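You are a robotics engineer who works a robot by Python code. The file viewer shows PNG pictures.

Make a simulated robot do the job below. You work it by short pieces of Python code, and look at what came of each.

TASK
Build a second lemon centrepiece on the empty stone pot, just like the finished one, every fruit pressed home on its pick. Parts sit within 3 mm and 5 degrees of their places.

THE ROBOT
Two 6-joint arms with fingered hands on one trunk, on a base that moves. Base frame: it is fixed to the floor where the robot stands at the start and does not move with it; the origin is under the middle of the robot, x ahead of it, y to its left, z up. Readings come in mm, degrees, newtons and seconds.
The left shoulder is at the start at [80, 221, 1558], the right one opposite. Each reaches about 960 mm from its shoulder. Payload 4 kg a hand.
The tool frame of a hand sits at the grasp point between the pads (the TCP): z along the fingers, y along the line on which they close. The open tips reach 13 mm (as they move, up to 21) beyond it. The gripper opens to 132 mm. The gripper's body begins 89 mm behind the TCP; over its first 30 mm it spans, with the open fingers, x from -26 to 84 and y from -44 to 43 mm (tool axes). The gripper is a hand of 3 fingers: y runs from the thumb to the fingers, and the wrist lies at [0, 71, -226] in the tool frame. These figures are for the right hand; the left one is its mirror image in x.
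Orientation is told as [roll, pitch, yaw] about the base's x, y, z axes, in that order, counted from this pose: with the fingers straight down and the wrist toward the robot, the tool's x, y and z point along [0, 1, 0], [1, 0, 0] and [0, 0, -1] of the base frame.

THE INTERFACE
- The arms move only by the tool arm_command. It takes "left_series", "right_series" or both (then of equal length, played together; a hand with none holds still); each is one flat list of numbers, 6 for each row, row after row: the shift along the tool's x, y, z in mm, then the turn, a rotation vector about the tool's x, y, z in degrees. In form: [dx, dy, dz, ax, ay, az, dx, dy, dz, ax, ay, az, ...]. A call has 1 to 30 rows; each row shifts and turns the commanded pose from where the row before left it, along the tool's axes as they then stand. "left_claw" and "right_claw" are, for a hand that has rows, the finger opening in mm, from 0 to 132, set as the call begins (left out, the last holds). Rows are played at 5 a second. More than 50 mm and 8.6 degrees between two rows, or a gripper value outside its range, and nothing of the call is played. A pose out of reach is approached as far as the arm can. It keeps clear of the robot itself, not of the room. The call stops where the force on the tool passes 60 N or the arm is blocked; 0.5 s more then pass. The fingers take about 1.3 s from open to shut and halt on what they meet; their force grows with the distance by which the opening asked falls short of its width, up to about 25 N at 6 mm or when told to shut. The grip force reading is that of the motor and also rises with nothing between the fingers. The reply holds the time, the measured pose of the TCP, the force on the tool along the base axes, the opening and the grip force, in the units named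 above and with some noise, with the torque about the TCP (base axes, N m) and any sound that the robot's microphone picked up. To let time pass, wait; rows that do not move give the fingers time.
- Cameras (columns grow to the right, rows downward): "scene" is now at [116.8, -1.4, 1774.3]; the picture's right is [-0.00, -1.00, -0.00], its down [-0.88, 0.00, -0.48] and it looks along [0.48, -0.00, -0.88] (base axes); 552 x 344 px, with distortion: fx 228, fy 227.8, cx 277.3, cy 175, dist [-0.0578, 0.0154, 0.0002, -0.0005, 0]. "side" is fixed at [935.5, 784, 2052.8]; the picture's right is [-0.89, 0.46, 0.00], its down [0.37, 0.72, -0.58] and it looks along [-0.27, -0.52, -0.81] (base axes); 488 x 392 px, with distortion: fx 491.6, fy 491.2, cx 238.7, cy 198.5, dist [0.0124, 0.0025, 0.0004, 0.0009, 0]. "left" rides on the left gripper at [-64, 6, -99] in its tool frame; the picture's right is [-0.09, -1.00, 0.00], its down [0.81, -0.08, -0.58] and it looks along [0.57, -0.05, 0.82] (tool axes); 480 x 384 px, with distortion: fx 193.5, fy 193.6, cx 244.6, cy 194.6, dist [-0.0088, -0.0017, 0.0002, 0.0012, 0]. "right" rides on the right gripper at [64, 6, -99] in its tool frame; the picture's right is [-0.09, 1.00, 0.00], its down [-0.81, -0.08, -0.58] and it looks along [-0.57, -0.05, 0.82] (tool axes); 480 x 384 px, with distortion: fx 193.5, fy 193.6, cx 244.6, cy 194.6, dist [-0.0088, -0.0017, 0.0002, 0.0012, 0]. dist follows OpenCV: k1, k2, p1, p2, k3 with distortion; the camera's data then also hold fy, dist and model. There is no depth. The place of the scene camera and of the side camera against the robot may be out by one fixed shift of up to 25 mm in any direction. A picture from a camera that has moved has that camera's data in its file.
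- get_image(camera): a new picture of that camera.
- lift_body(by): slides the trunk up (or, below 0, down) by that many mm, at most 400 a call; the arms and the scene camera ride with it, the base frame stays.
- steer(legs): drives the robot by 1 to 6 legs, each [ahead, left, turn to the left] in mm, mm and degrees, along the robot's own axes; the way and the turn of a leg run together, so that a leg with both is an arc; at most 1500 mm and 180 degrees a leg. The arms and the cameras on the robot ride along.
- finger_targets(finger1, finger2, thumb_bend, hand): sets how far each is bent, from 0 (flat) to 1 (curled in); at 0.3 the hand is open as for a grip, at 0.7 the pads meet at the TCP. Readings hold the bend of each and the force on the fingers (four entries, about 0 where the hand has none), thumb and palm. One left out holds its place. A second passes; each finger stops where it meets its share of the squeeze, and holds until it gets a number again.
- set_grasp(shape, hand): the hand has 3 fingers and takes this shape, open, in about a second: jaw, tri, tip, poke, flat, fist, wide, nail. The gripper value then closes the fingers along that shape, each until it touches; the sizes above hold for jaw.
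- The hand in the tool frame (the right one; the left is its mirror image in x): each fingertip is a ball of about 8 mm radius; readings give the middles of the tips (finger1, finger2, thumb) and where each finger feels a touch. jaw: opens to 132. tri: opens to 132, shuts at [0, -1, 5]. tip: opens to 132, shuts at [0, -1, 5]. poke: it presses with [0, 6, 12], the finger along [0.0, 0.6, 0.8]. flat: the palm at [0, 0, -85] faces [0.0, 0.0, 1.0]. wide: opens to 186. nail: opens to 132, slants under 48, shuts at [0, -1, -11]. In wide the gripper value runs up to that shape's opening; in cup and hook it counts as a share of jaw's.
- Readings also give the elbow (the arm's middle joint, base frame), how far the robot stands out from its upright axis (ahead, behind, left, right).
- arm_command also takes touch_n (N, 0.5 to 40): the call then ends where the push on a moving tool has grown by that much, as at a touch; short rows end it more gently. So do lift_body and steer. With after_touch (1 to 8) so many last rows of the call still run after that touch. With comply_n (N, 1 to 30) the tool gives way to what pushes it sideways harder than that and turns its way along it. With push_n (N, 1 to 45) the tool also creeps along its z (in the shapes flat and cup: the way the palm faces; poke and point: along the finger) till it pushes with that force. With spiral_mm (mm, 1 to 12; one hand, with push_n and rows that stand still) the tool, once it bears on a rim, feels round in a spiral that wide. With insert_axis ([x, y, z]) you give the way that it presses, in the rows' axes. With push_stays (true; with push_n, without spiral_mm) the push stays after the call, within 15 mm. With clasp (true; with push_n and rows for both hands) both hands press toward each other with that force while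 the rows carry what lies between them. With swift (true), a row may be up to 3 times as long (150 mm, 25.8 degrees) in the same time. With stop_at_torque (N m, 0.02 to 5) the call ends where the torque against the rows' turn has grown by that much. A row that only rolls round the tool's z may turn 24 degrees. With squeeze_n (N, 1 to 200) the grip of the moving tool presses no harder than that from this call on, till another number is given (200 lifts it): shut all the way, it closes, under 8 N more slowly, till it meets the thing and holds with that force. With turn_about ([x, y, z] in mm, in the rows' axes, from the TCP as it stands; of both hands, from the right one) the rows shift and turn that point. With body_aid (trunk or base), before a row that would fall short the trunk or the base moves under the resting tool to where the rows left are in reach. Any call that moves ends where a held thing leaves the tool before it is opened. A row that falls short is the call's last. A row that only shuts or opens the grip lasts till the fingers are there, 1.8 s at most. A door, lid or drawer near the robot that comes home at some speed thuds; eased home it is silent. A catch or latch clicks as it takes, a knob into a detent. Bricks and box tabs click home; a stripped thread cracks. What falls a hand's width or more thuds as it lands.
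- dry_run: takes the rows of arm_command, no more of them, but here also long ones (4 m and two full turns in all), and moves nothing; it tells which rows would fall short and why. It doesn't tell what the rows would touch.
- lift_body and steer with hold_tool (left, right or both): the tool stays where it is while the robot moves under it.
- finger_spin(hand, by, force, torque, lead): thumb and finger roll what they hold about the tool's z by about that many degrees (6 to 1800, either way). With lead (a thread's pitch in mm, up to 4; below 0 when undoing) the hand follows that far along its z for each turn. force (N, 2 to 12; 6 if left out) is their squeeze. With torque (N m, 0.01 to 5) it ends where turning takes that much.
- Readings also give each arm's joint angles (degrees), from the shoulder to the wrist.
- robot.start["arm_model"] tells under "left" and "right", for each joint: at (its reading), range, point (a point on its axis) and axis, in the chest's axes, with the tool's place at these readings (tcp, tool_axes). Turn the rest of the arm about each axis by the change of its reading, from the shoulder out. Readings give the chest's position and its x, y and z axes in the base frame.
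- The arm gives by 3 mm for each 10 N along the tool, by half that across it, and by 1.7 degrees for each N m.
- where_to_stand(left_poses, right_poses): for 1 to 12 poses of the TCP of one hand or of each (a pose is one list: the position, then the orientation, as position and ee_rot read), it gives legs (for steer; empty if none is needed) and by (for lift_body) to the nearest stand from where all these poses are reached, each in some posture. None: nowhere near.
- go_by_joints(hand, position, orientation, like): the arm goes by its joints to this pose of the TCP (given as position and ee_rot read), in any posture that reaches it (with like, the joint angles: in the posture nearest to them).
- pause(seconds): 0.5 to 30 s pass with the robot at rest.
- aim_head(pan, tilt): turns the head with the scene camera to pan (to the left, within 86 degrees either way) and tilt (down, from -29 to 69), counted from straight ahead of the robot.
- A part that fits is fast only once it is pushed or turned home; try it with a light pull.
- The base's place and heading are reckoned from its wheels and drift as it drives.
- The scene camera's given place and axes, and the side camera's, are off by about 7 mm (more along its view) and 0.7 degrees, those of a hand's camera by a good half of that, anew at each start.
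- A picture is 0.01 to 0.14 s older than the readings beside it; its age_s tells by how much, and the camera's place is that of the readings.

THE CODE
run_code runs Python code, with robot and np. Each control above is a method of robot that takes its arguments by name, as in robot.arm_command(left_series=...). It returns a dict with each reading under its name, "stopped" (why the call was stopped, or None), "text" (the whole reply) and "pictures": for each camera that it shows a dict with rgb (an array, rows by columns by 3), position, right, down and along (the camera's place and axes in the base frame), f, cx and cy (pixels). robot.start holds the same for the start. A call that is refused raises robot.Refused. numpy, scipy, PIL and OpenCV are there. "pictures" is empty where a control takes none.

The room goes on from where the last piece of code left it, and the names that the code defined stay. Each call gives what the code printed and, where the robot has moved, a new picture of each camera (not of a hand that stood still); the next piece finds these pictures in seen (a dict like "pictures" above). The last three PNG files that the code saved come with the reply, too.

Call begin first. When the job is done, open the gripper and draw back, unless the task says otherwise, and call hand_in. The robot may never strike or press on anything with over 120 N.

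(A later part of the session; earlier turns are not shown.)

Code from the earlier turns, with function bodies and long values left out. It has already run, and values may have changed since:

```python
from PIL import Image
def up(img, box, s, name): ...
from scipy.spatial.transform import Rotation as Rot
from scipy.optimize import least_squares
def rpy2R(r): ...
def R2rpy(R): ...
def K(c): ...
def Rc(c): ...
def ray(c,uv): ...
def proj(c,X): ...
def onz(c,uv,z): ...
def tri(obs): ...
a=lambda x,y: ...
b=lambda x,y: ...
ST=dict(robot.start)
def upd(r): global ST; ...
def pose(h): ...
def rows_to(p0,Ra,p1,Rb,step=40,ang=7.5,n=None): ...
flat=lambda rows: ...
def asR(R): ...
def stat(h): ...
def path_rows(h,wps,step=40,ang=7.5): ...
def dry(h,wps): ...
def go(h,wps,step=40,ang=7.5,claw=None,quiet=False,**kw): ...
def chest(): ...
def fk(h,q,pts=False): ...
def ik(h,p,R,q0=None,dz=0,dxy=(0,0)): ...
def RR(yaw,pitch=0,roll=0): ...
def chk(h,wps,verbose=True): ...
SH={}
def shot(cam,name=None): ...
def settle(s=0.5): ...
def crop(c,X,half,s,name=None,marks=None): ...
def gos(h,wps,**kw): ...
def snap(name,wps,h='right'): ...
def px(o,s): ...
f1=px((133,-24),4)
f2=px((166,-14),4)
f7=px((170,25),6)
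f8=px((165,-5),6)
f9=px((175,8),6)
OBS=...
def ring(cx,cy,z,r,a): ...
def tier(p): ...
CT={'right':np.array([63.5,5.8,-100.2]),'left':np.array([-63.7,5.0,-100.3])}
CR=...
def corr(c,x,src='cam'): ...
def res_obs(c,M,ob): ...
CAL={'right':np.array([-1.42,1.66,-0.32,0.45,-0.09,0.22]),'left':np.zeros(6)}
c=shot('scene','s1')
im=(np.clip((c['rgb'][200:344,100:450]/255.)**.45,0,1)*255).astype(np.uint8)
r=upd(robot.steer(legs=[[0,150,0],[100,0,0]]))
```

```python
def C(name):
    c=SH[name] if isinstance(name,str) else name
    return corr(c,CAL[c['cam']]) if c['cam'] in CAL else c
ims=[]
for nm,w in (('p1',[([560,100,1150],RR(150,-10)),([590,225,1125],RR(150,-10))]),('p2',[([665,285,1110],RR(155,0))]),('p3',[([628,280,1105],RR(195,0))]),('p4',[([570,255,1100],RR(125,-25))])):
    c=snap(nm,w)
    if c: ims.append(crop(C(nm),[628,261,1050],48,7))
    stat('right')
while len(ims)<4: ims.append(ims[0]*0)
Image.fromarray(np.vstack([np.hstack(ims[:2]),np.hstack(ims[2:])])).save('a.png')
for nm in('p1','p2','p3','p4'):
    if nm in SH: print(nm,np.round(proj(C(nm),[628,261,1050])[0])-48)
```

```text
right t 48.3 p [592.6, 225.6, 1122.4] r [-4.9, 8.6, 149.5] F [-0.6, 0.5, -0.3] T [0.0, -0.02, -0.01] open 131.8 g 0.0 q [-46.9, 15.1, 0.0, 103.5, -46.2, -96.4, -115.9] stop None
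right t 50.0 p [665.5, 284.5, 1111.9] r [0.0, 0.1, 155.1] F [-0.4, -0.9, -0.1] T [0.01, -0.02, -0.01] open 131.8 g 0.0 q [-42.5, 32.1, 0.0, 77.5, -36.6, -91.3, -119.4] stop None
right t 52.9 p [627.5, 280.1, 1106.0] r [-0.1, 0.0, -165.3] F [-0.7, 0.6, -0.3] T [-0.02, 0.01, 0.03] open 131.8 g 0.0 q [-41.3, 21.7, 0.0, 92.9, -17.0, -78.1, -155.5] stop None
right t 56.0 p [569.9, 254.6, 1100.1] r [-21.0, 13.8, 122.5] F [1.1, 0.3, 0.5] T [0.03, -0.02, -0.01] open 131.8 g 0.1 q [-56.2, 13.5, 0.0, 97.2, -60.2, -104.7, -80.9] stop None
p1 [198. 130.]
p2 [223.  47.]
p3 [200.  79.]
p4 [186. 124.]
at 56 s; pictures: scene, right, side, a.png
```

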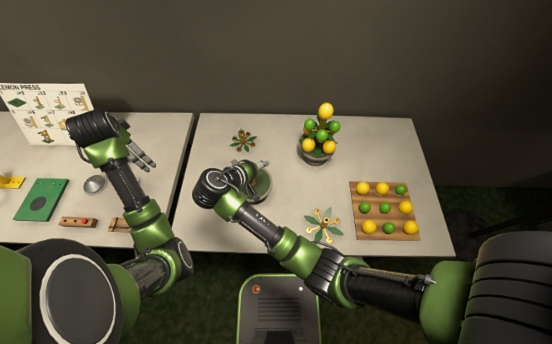

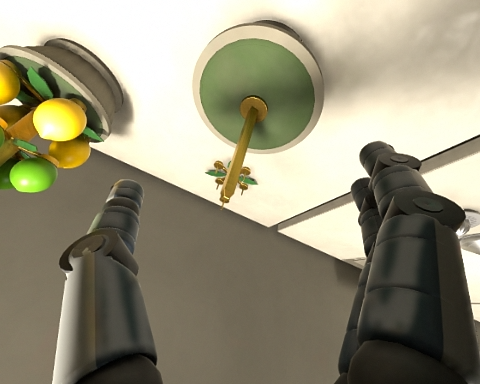

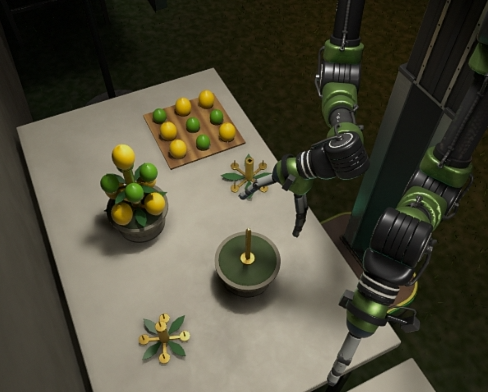

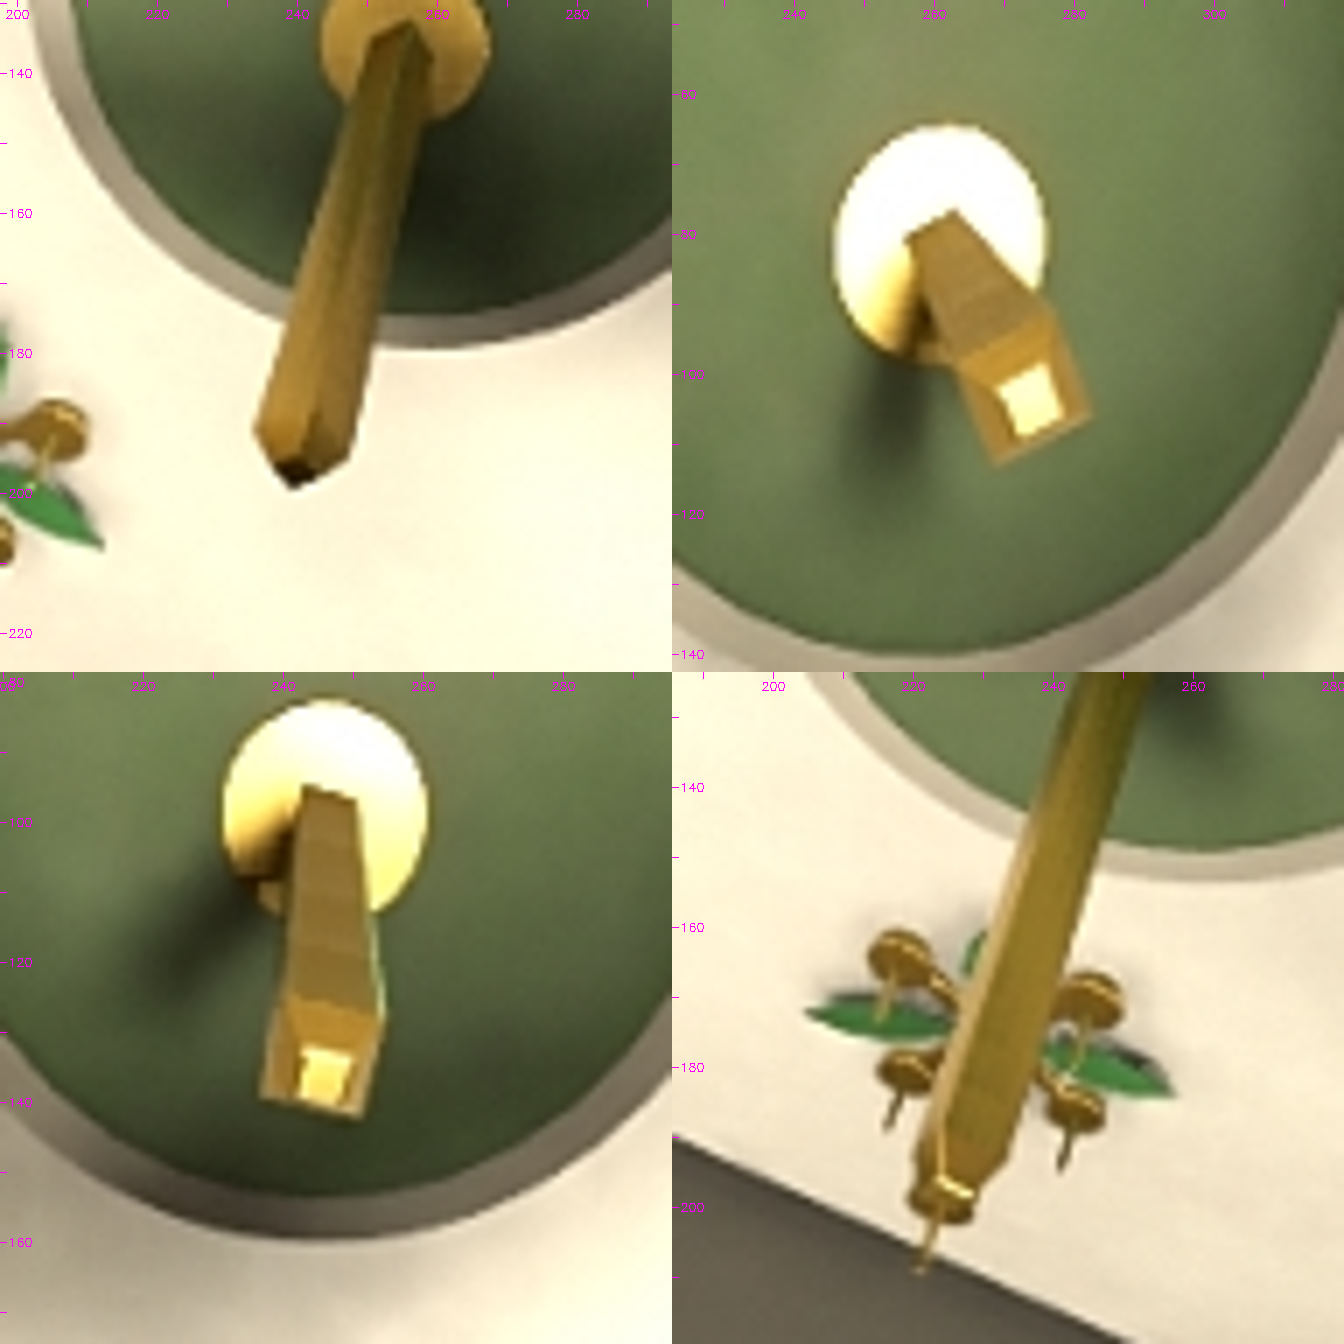

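```python
g1=px((198,130),7);g2=lambda x,y:px((223,47),7)(x-672,y);g3=lambda x,y:px((200,79),7)(x,y-672);g4=lambda x,y:px((186,124),7)(x-672,y-672)
OP={'p1':dict(top=[g1(296,473)],sh=[g1(254,432),g1(351,456)],base=[g1(411,20),g1(371,40)]),
'p2':dict(top=[g2(1029,401)],sh=[g2(1093,414),g2(997,465),g2(1053,312),g2(957,363)],base=[g2(954,209),g2(905,237)]),
'p3':dict(top=[g3(325,1075)],sh=[g3(260,1097),g3(363,1119),g3(385,1016),g3(279,995)],base=[g3(303,785),g3(357,799)]),
'p4':dict(top=[g4(955,1192)])}
def post(p):
    cx,cy,a,zt,zs,r,zb,tx,ty=p
    return dict(top=np.array([[cx,cy,zt]]),sh=ring(cx,cy,zs,r,a+45),base=ring(cx+tx,cy+ty,zb,r,a+45))
def f(x):
    r=[]
    for k,ob in OP.items(): r+=res_obs(C(k),post(x),ob)
    return np.r_[r,x[7:]/2]
s=least_squares(f,[628,261,0,1076,1070,7,945,0,0],loss='soft_l1');print(s.x,np.sqrt(np.mean(s.fun**2)))
for k,ob in OP.items(): print(k,np.array(res_obs(C(k),post(s.x),ob)).reshape(-1,2).round(1).tolist())
POST=s.x.copy()
for k in('p2','p3'):
    Q=np.array([onz(C(k),u,POST[4]) for u in OP[k]['sh']]);print(k,Q.mean(0),(np.degrees(np.arctan2(*(Q-Q.mean(0))[:,1::-1].T))-45+45)%90-45,np.linalg.norm(Q-Q.mean(0),axis=1))
```

```text
[ 629.67  260.55   -3.02 1079.92 1073.45    7.09  944.49    0.08   -0.1 ] 1.169979183848239
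p1 [[0.0, -0.5], [0.1, -0.8], [0.3, -0.6], [-0.1, -0.6], [-0.2, -0.2]]
p2 [[-0.7, -0.2], [-1.0, -0.4], [-1.1, -0.4], [-1.0, -0.8], [-1.6, -0.2], [-0.3, -0.7], [-0.9, -0.2]]
p3 [[-0.1, 3.4], [0.7, 2.4], [-0.2, 2.2], [0.1, 3.0], [0.8, 2.8], [-0.1, 1.8], [0.1, 1.8]]
p4 [[-0.5, -0.2]]
p2 [ 629.11  261.2  1073.45] [-3.08 -3.16 -2.63 -4.77] [6.99 7.07 6.87 6.93]
p3 [ 630.21  258.82 1073.45] [-3.2  -1.61 -2.01 -1.44] [7.3  7.45 7.31 7.3 ]
at 56 s; pictures: none, as the robot has not moved
```

```python
ims=[]
for nm,w in (('t1',[([540,150,1120],RR(140,-15)),([500,0,1040],RR(130,0)),([490,-15,990],RR(130,0))]),('t2',[([478,0,965],RR(172,0))])):
    c=snap(nm,w);stat('right')
crop(C('t1'),[469,-26,880],95,6,'a.png');crop(C('t2'),[469,-26,880],95,6,'b.png')
```

```text
right t 59.8 p [492.8, -14.1, 989.2] r [0.1, 0.1, 129.9] F [0.5, 0.4, 0.9] T [0.02, 0.01, -0.01] open 131.8 g 0.0 q [-22.7, -14.4, 0.0, 115.7, -38.0, -87.9, -110.3] stop None
right t 62.1 p [475.5, -1.8, 966.0] r [-0.2, 0.0, 172.1] F [0.2, 0.0, -0.1] T [0.01, -0.01, 0.0] open 131.8 g 0.1 q [-19.4, -22.3, 0.0, 117.8, -19.8, -60.0, -148.3] stop None
a.png origin 151 10 scale 6
b.png origin 152 13 scale 6
at 62 s; pictures: scene, right, side, a.png, b.png
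```

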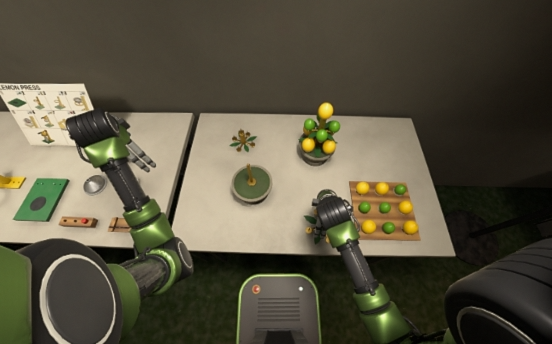

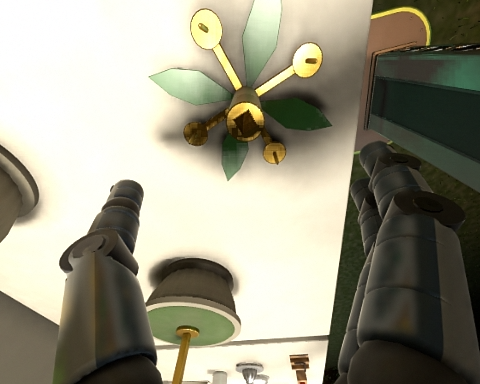

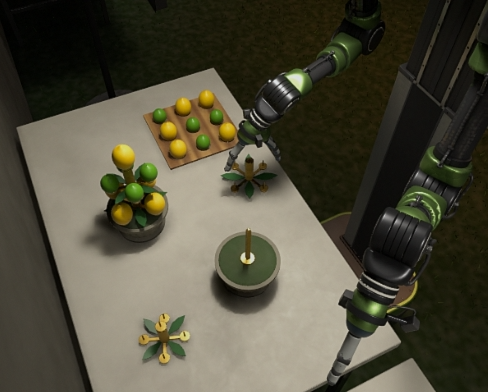

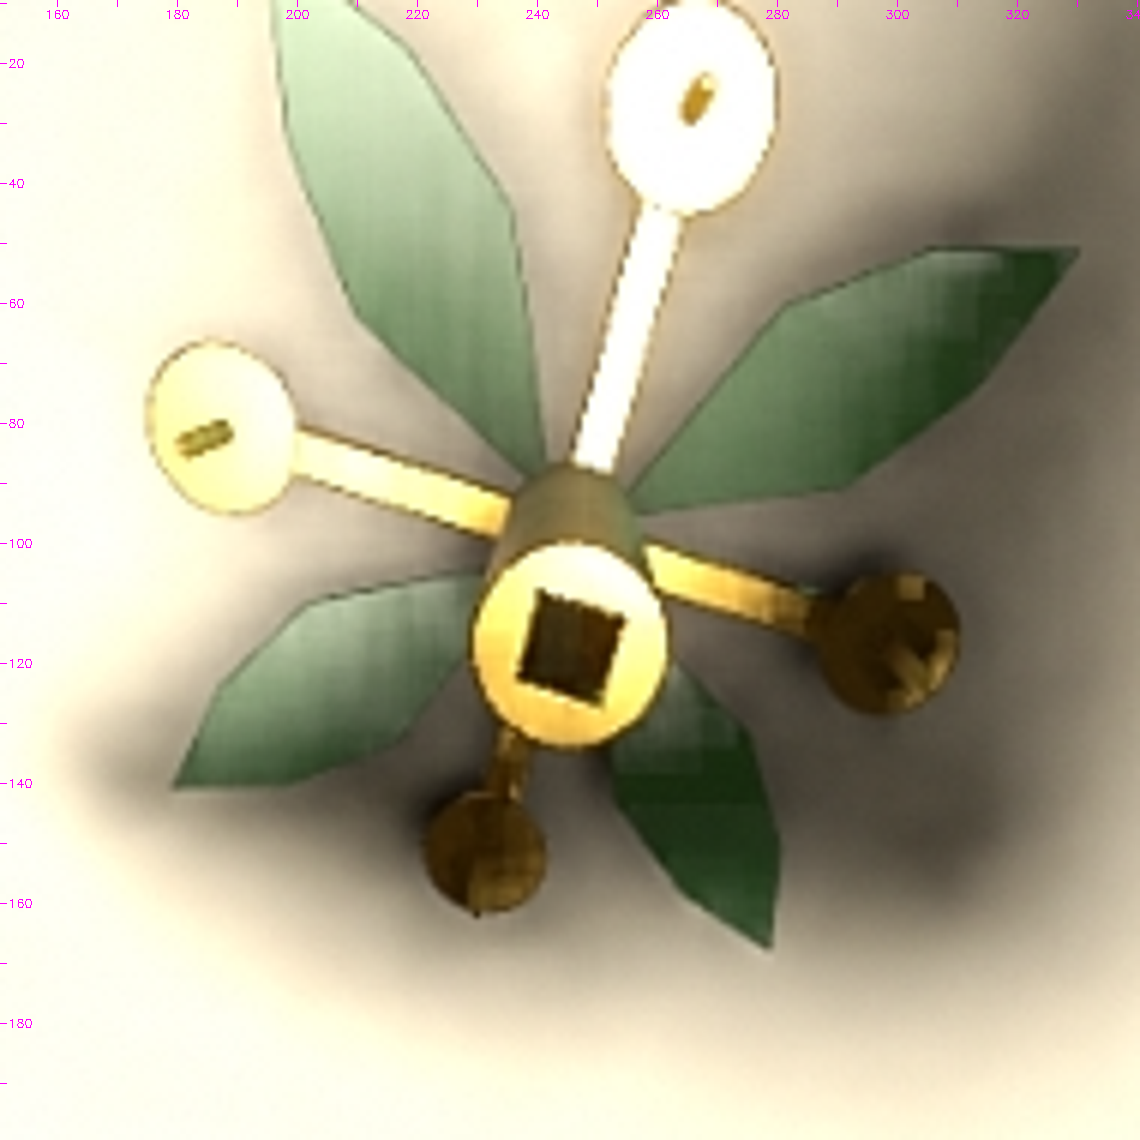

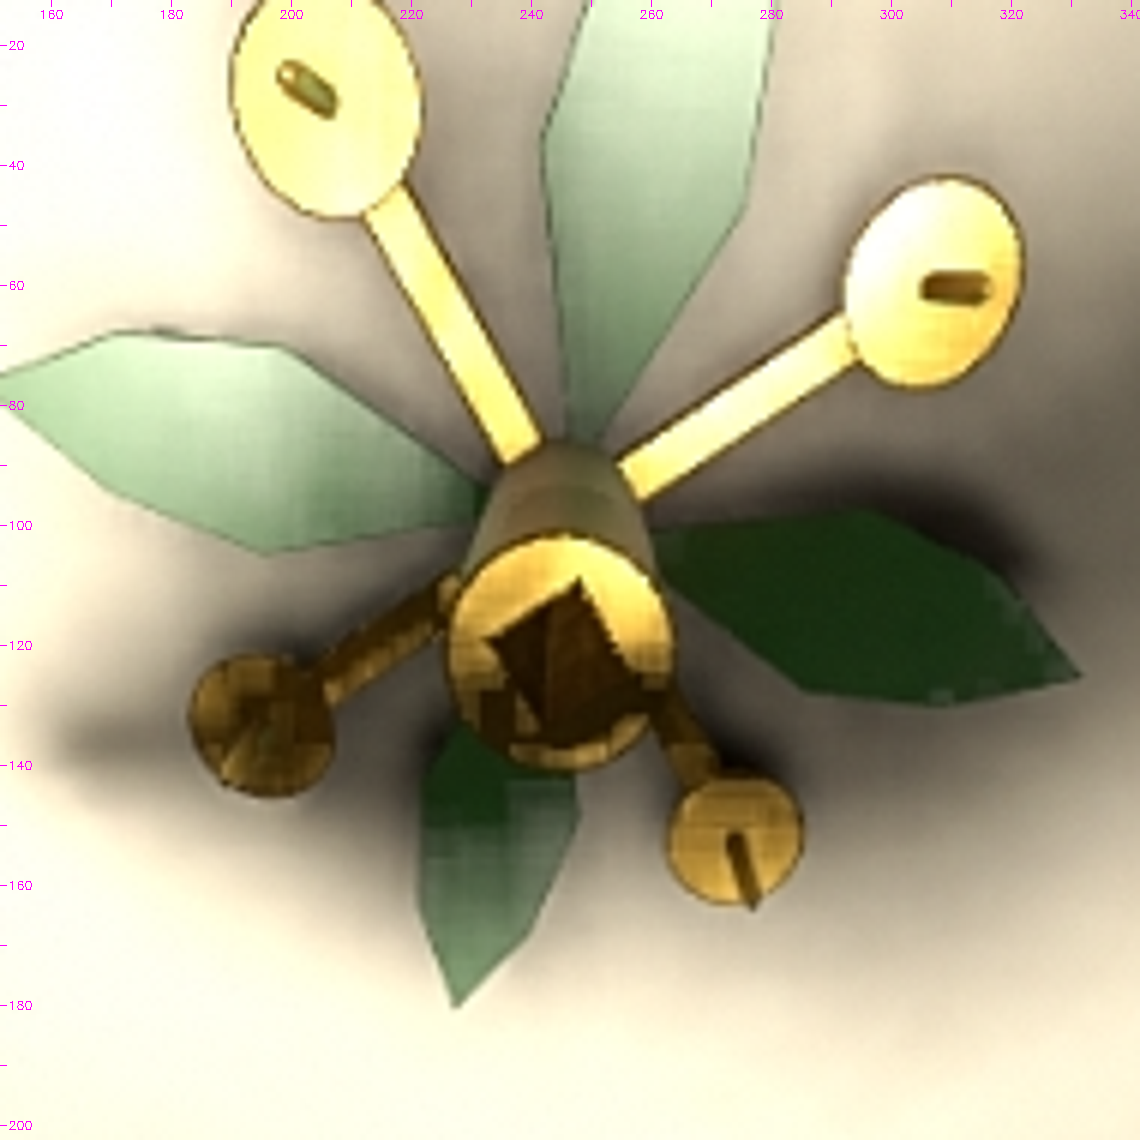

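```python
h1=px((151,10),6);h2=px((152,13),6)
OT={'t1':dict(leaf=[h1(1080,248),h1(172,788),h1(772,951)],hole=[h1(539,588),h1(626,619),h1(602,708),h1(516,679)],disc=[h1(691,113),h1(221,430),h1(890,644),h1(485,852)],tip=[h1(708,80),h1(179,450),h1(477,917)],top=[h1(571,647)]),
't2':dict(leaf=[h2(1082,676),h2(456,1009)],hole=[h2(579,577),h2(486,640)],disc=[h2(323,104),h2(934,287),h2(262,727),h2(735,842)],tip=[h2(284,71),h2(989,288),h2(755,910),h2(222,787)],top=[h2(562,656)])}
def corr(c,x,w=0.,e=None):
    h=c['cam'];d=dict(c)
    R1=Rc(c)@CR[h].T;p1=c['position']-R1@CT[h]
    Rt=R1@Rot.from_rotvec(w*Rot.from_matrix(R1.T@c['tR']).as_rotvec()).as_matrix();pt=p1+w*(c['tp']-p1)
    if e is not None: pt=pt+e[:3];Rt=Rot.from_rotvec(np.radians(e[3:])).as_matrix()@Rt
    Rn=Rt@Rot.from_rotvec(np.radians(x[3:6])).as_matrix()@CR[h]
    d['position']=pt+Rt@(CT[h]+x[:3]);d['right'],d['down'],d['along']=Rn.T;d['hp']=pt;d['hR']=Rt
    return d
names=list(OBS)+list(OT)+list(OP)
for w in(0,.5,1):
    def f(x):
        T=x[6:16];T2=T.copy();T2[:3]=x[16:19];Pp=np.r_[x[19:26],0,0];E=x[26:].reshape(-1,6);r=[]
        for k,e in zip(names,E):
            c=corr(SH[k],x[:6],w,e)
            r+=res_obs(c,tier(T),OBS[k]) if k in OBS else res_obs(c,tier(T2),OT[k]) if k in OT else res_obs(c,post(Pp),OP[k])
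        return np.r_[np.array(r)/.35,x[:3]/3,x[3:6]/.3,(E/[.7,.7,.7,.12,.12,.12]).ravel()]
    s=least_squares(f,np.r_[np.zeros(6),469,-26.5,18,866,89,936,8,858,63,887,469,-26.5,18,POST[:7],np.zeros(6*len(names))],loss='soft_l1')
    print(w,'cost',round(s.cost,1),'\n cal',s.x[:6],'\n tier',s.x[6:19],'\n post',s.x[19:26],'\n E rms',s.x[26:].reshape(-1,6).std(0))
    globals()['SOL%d'%(w*2)]=s.x.copy()
for k in names: c=corr(SH[k],np.zeros(6));print(k,c['hp']-c['tp'],np.degrees(Rot.from_matrix(c['hR']@c['tR'].T).as_rotvec()))
```

```text
0 cost 64.4 
 cal [-2.65  0.01  0.99  0.39 -0.09  0.03] 
 tier [470.38 -26.92  18.2  867.78  88.47 937.01   7.93 859.94  62.33 888.61 470.24 -28.12  18.16] 
 post [ 631.12  260.67   -2.83 1079.77 1074.18    6.97  945.17] 
 E rms [0.31 0.64 0.26 0.05 0.04 0.02]
0.5 cost 62.6 
 cal [-1.79 -0.18  2.55  0.38 -0.06  0.  ] 
 tier [470.22 -27.66  18.25 866.07  88.46 935.29   7.93 858.24  62.3  886.92 470.36 -29.15  18.19] 
 post [ 631.17  259.83   -2.77 1077.97 1072.35    6.97  943.19] 
 E rms [0.11 0.51 0.21 0.05 0.03 0.01]
1 cost 67.0 
 cal [-0.97 -0.23  4.99  0.37 -0.03 -0.03] 
 tier [469.98 -28.36  18.29 864.34  88.12 933.3    7.89 856.55  62.05 885.13 470.31 -30.19  18.22] 
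 post [ 631.1   259.06   -2.7  1075.63 1070.01    6.95  941.04] 
 E rms [0.36 0.51 0.36 0.06 0.04 0.03]
r1 [-0.56  0.78  0.21] [-0.19  0.07  0.07]
r2 [ 0.25 -0.16 -0.25] [-0.13 -0.03  0.05]
r7 [ 0.7  -0.46 -0.05] [ 0.05  0.   -0.05]
r8 [0.66 0.81 1.26] [ 0.02  0.01 -0.03]
r9 [-1.5  -0.1  -0.35] [ 0.15  0.13 -0.1 ]
t1 [-2.72  0.62  0.3 ] [-0.07  0.17 -0.11]
t2 [ 1.08  0.33 -0.  ] [-0.14 -0.11  0.12]
p1 [-0.93  0.5   0.83] [ 0.11 -0.02 -0.09]
p2 [-0.31  0.44  0.88] [-0.06 -0.03 -0.08]
p3 [ 0.61 -1.26 -0.39] [-0.12  0.13  0.11]
p4 [ 0.12 -0.09 -0.19] [-0.11 -0.08 -0.07]
at 62 s; pictures: none, as the robot has not moved
```

```python
CAL['right']=SOL1[:6].copy();TIER=SOL1[6:16].copy();TIER[:3]=SOL1[16:19];POST=np.r_[SOL1[19:26],0,0]
def C(name):
    c=SH[name] if isinstance(name,str) else name
    return corr(c,CAL[c['cam']],.5) if c['cam'] in CAL else c
def claw(h,o,n=1,**kw):
    return upd(robot.arm_command(**{h+'_series':[0.]*6*n,h+'_claw':o},**kw))
gos('right',[([470,-29,1000],RR(130,0))])
ims=[]
for o in(90,70,54,44,24,0):
    claw('right',o,3);print(o,ST['right_opening'],ST['right_fingertips'],ST['right_bend'],ST['right_grip_force'])
    c=C(shot('right','g%d'%o))
    if o in(70,44,24,0):
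        X=[c['hp']+c['hR']@np.array(t) for t in ST['right_fingertips']]
        ims.append(crop(c,(245,230),130,3,marks=np.array(X+[c['hp']])))
Image.fromarray(np.vstack([np.hstack(ims[:2]),np.hstack(ims[2:])])).save('a.png')
claw('right',50,3)
```

```text
right t 63.9 p [470.2, -29.3, 999.8] r [0.0, 0.5, 129.9] F [0.8, -0.8, 0.5] T [0.01, 0.04, 0.03] open 131.8 g 0.2 q [-21.9, -18.4, 0.0, 120.5, -38.1, -87.8, -111.5] stop None
90 88.6 [[12.0, 53.9, 5.3], [-11.9, 52.8, 5.1], [-0.1, -53.6, 3.2]] [0.43, 0.43, 0.43] 0.0
70 70.0 [[11.9, 43.6, 5.3], [-12.0, 42.5, 5.3], [-0.1, -44.1, 4.0]] [0.49, 0.49, 0.48] 0.1
54 53.4 [[12.1, 35.2, 6.4], [-11.9, 35.7, 5.9], [-0.4, -35.7, 3.6]] [0.54, 0.54, 0.54] 0.0
44 43.3 [[11.5, 29.3, 5.7], [-12.4, 28.7, 5.5], [-0.2, -30.7, 3.9]] [0.57, 0.57, 0.57] 0.0
24 24.5 [[11.9, 20.1, 4.6], [-12.2, 19.8, 5.1], [-0.7, -21.7, 4.0]] [0.63, 0.63, 0.63] 0.0
0 0.2 [[12.2, 3.4, 4.6], [-11.3, 2.7, 3.1], [0.1, 1.2, 1.9]] [0.72, 0.72, 0.71] 24.8
at 75 s; pictures: scene, right, side, a.png
```

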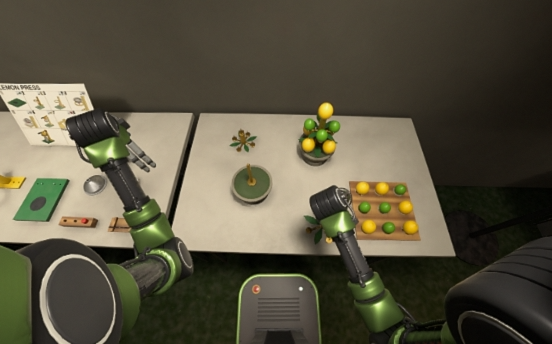

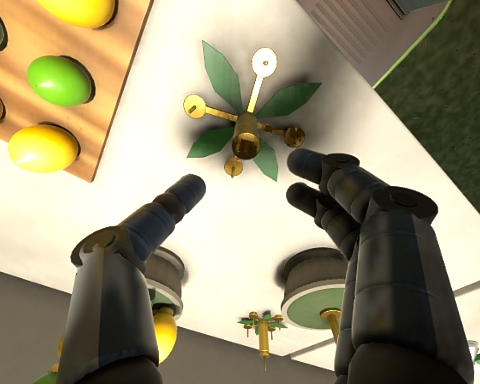

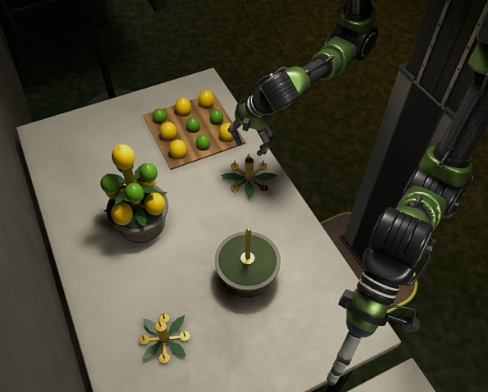

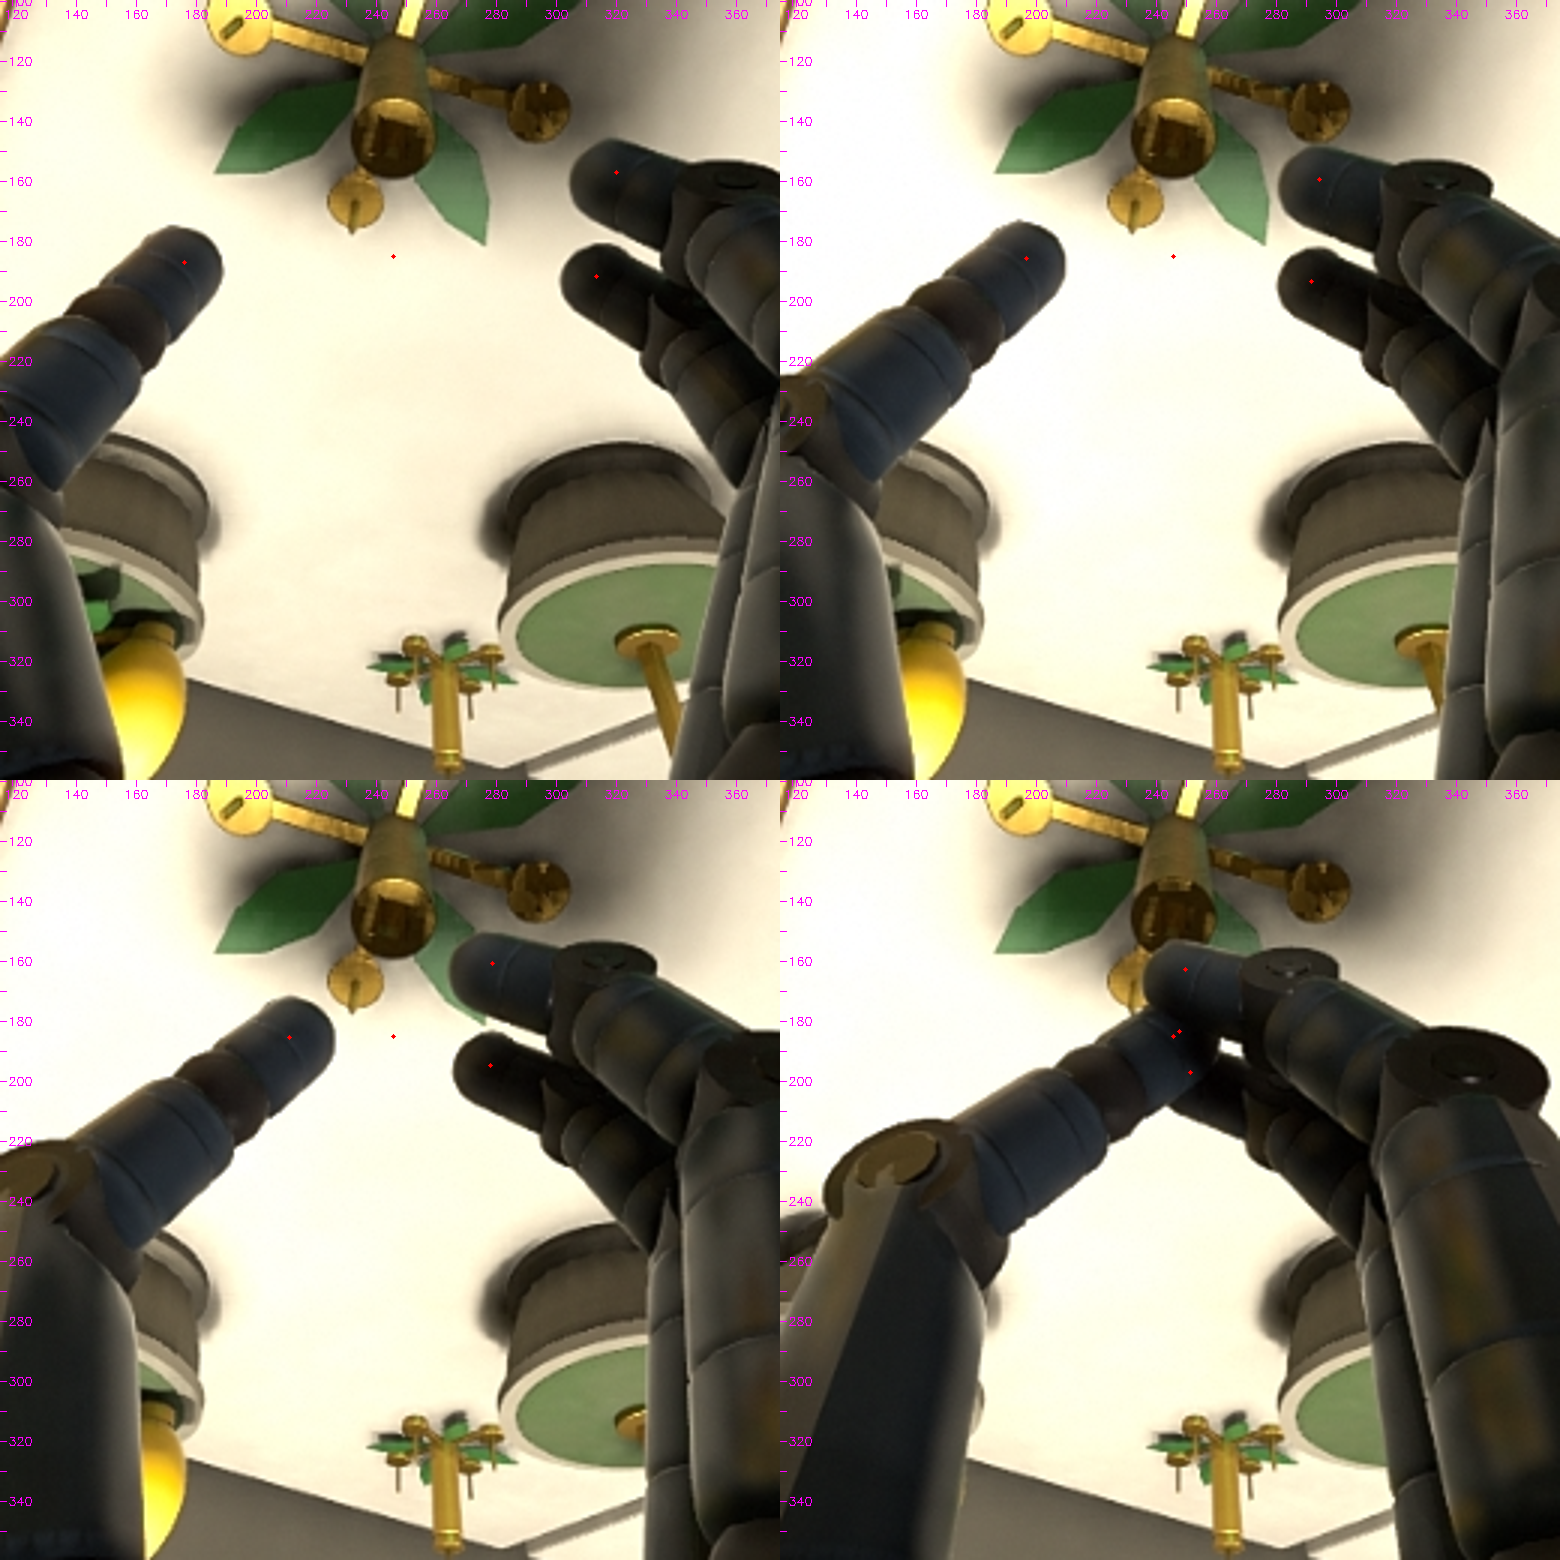

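```python
print(dry('right',[([470,-29,918],RR(130)),([470,-29,1000],RR(130)),([520,50,1150],RR(160)),([631,260,1180],RR(199)),([631,260,1010],RR(199))]))
go('right',[([470.4,-29.2,950],RR(130))]);go('right',[([470.4,-29.2,918],RR(130))],step=10,touch_n=4)
settle();c=C(shot('right','t3'));M=tier(TIER)
crop(c,(245,150),130,4,'a.png',marks=np.vstack(list(M.values())));print(c['hp'])
```

```text
every row is in reach
right fingertips at the last pose, as now bent (base frame): [[604.0, 240.0, 1006.0], [596.0, 262.0, 1006.0], [663.0, 273.0, 1007.0]]
right t 75.5 p [471.1, -28.7, 948.5] r [0.2, -0.4, 130.0] F [-0.2, 0.1, -0.1] T [0.01, 0.01, 0.06] open 49.5 g 0.1 q [-21.4, -18.2, 0.0, 112.2, -37.7, -81.5, -107.0] stop None
right t 77.1 p [471.0, -28.6, 920.7] r [-0.3, -0.1, 129.9] F [-0.1, 0.0, 0.4] T [-0.03, -0.02, 0.04] open 49.5 g 0.0 q [-21.4, -18.2, 0.0, 107.3, -38.5, -77.3, -103.7] stop None
a.png origin 115 20 scale 4
[470.43 -29.1  920.37]
at 78 s; pictures: scene, right, side, a.png
```

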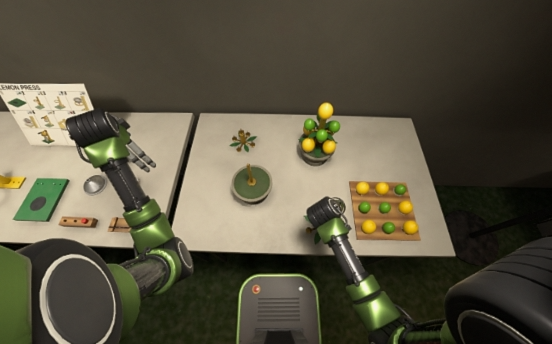

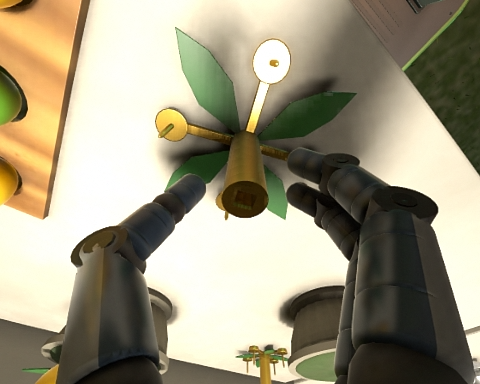

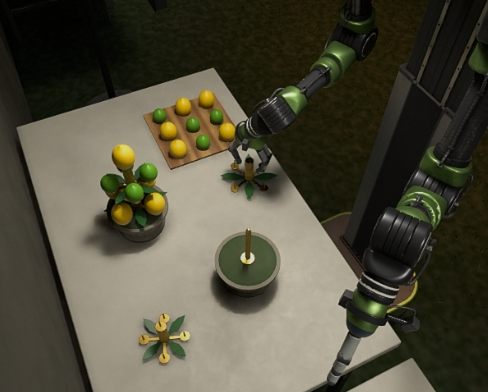

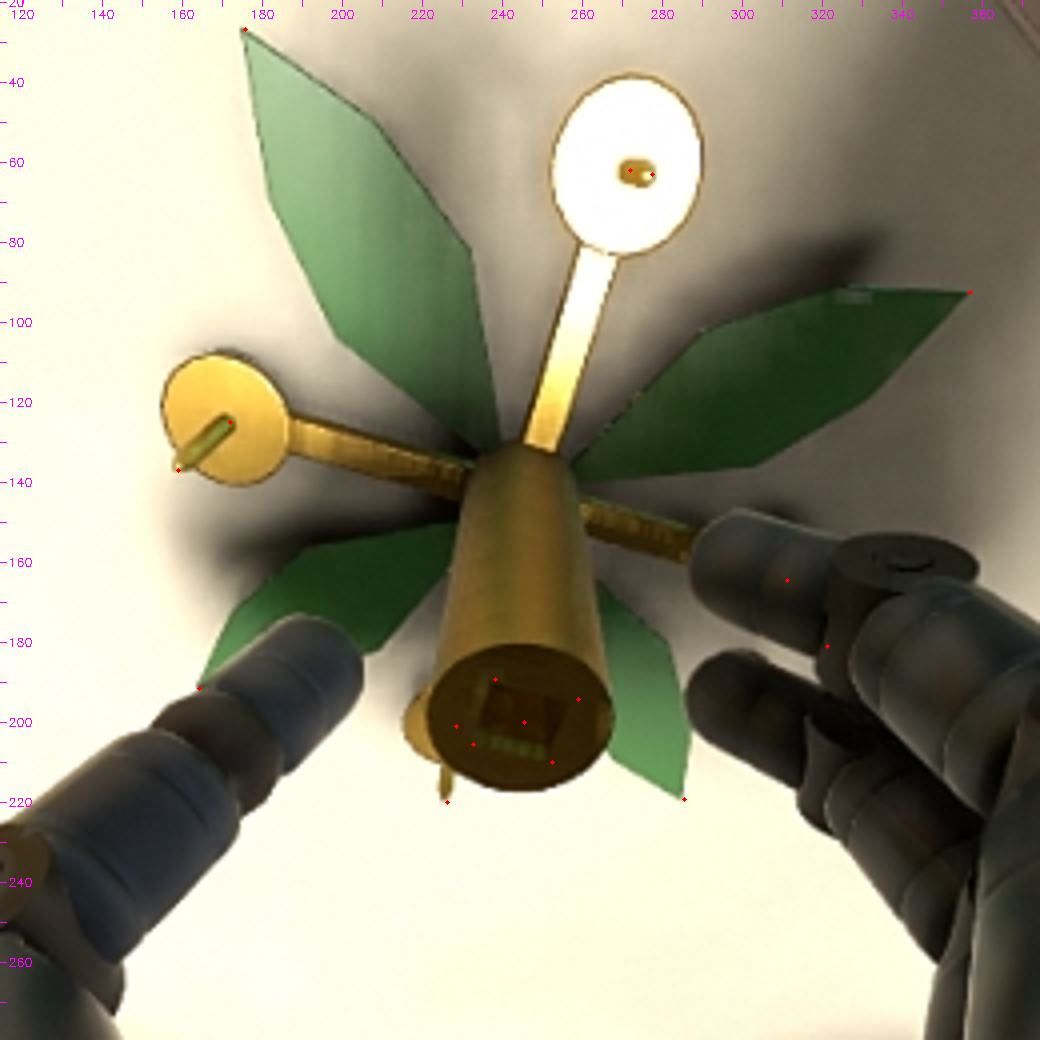

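```python
def tips(h='right'): print('  tips',ST[h+'_fingertips'],'ff',ST[h+'_finger forces'])
r=claw('right',0,3,squeeze_n=6);stat('right');tips()
r=claw('right',0,3,squeeze_n=20);stat('right');tips();print(r['text'])
p,R=pose('right');go('right',[(p+[0,0,40],None)],step=10);settle();stat('right');tips()
c=C(shot('right','t4'));M=tier(TIER);c3=C('t3')
X=(np.vstack(list(M.values()))-c3['hp'])@c3['hR']@c['hR'].T+c['hp']
crop(c,(255,120),115,5,'a.png',marks=X)
```

```text
right t 79.9 p [469.0, -28.9, 920.1] r [-0.3, -0.1, 129.9] F [-0.2, 0.4, -0.2] T [-0.04, -0.01, 0.01] open 17.7 g 4.2 q [-21.5, -18.2, 0.0, 107.2, -38.6, -77.2, -103.5] stop None
  tips [[12.0, 15.1, 5.0], [-12.1, 14.6, 5.2], [0.0, -19.8, 3.6]] ff [1.9, 1.7, 0.1, 0.1, 3.1, 0.1]
right t 80.6 p [468.9, -29.2, 919.9] r [-0.3, -0.1, 129.9] F [1.2, 0.1, 0.2] T [0.0, 0.01, -0.02] open 17.0 g 13.9 q [-21.5, -18.2, 0.0, 107.1, -38.6, -77.2, -103.5] stop None
  tips [[11.8, 14.5, 4.7], [-12.4, 14.2, 4.3], [-0.2, -18.5, 3.7]] ff [6.5, 5.6, 0.1, 0.0, 12.2, 0.0]
clock: 80.6
left_position: [625.2, 598.0, 1182.9]
left_ee_rot: [6.2, 7.4, -139.6]
left_contact_force: [0.6, 0.4, 0.6]
left_mean force: [-0.34, 0.0, 0.24]
left_ft_torque: [-0.01, 0.03, -0.01]
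left_opening: 132.1
left_grip_force: 0.1
left_shape: jaw
left_bend: [0.3, 0.3, 0.3]
left_finger forces: [0.0, 0.1, 0.1, 0.0, 0.0, 0.0]
left_fingertips: [[-12.1, 74.3, 5.3], [11.8, 74.1, 4.8], [-0.5, -75.2, 4.2]]
left_joint angles: [27.4, 11.5, 0.0, 119.8, -4.8, -83.6, -166.6]
left_elbow: [280.0, 424.0, 1200.0]
right_position: [468.9, -29.2, 919.9]
right_ee_rot: [-0.3, -0.1, 129.9]
right_contact_force: [1.2, 0.1, 0.2]
right_mean force: [0.7, 0.44, 0.43]
right_ft_torque: [0.0, 0.01, -0.02]
right_opening: 17.0
right_grip_force: 13.9
right_shape: jaw
right_bend: [0.66, 0.67, 0.64]
right_finger forces: [6.5, 5.6, 0.1, 0.0, 12.2, 0.0]
right_fingertips: [[11.8, 14.5, 4.7], [-12.4, 14.2, 4.3], [-0.2, -18.5, 3.7]]
right_touch: [[9.0, 11.1, 5.1], [-8.4, 8.6, 5.1], [-0.1, -12.0, 3.6]]
right_joint angles: [-21.5, -18.2, 0.0, 107.1, -38.6, -77.2, -103.5]
right_elbow: [102.2, -101.5, 1188.3]
right joints allow a turn about the tool's z of: [60.0, -50.0]
trunk travel left (down, up): [-811.0, 29.0]
robot x, y, heading: [102.9, 149.7, -0.2]
stands out: [597.0, 290.0, 518.0, 314.0]
chest position: [103.3, 151.5, 1558.2]
chest axes: [[1.0, 0.0004, -0.0017], [-0.0004, 1.0, -0.0005], [0.0017, 0.0005, 1.0]]
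head pan, tilt: [-0.1, 61.2]
right t 82.2 p [469.8, -29.4, 959.4] r [-0.3, -0.1, 129.9] F [-0.4, -0.1, -3.0] T [-0.01, 0.02, 0.03] open 17.1 g 19.1 q [-21.6, -18.8, 0.0, 114.2, -37.9, -82.3, -107.5] stop None
right t 82.7 p [469.8, -29.2, 959.2] r [-0.3, -0.1, 129.9] F [-0.2, -0.1, -4.0] T [-0.02, 0.0, 0.02] open 17.1 g 19.6 q [-21.6, -18.8, 0.0, 114.2, -37.9, -82.3, -107.5] stop None
  tips [[11.8, 14.5, 4.7], [-11.7, 12.8, 5.2], [0.0, -17.0, 2.4]] ff [10.3, 8.0, 0.1, 0.0, 17.6, 0.0]
a.png origin 140 5 scale 5
at 83 s; pictures: scene, right, side, a.png
```

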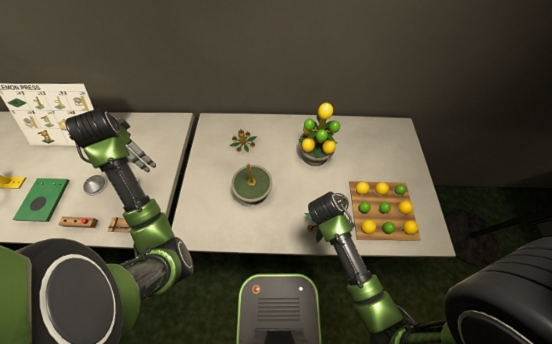

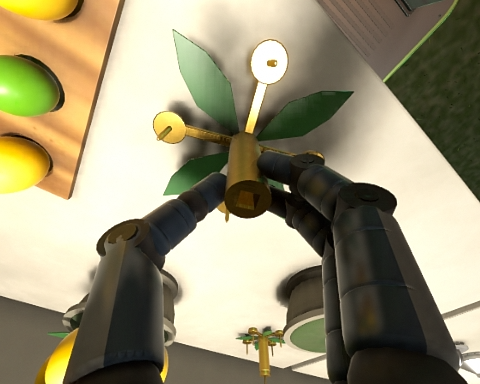

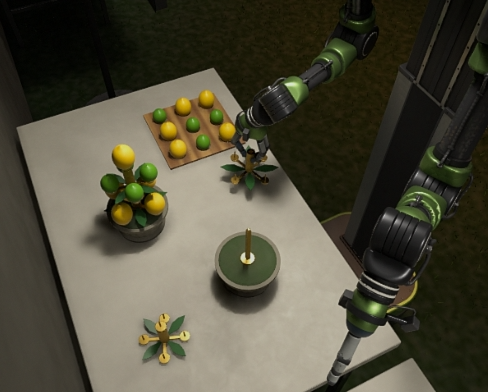

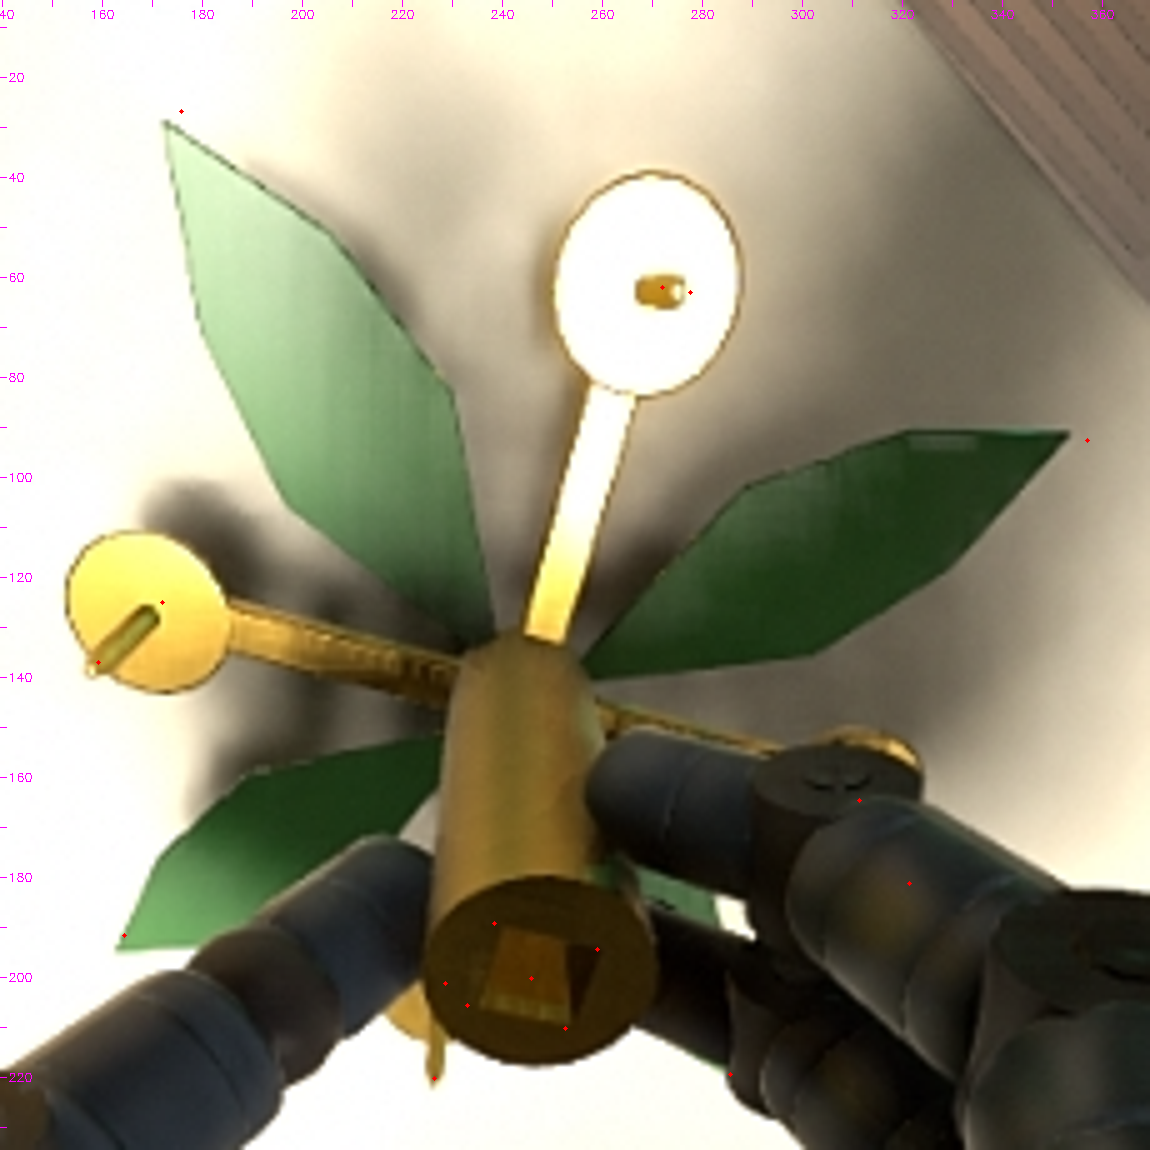

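```python
gos('right',[([470,-29,1020],RR(130)),([520,50,1165],RR(160)),([631,260,1185],RR(199))],step=30,ang=5);settle(1);stat('right');tips()
c=C(shot('right','t5'));crop(c,(255,120),115,5,'a.png')
```

```text
right t 86.8 p [631.6, 261.0, 1186.2] r [0.1, 0.0, -161.0] F [0.9, 0.3, -4.7] T [0.01, 0.0, -0.02] open 17.3 g 20.3 q [-39.0, 25.2, 0.0, 102.1, -12.8, -88.9, -164.3] stop None
right t 87.8 p [631.8, 261.4, 1185.7] r [0.1, -0.1, -161.0] F [1.2, 0.6, -3.0] T [-0.01, -0.02, 0.03] open 17.4 g 19.7 q [-39.0, 25.2, 0.0, 102.1, -12.8, -88.9, -164.2] stop None
  tips [[11.8, 14.5, 4.7], [-11.7, 12.8, 5.2], [-0.2, -18.0, 3.5]] ff [12.7, 7.9, 0.0, 0.0, 18.6, 0.0]
a.png origin 140 5 scale 5
at 88 s; pictures: scene, right, side, a.png
```

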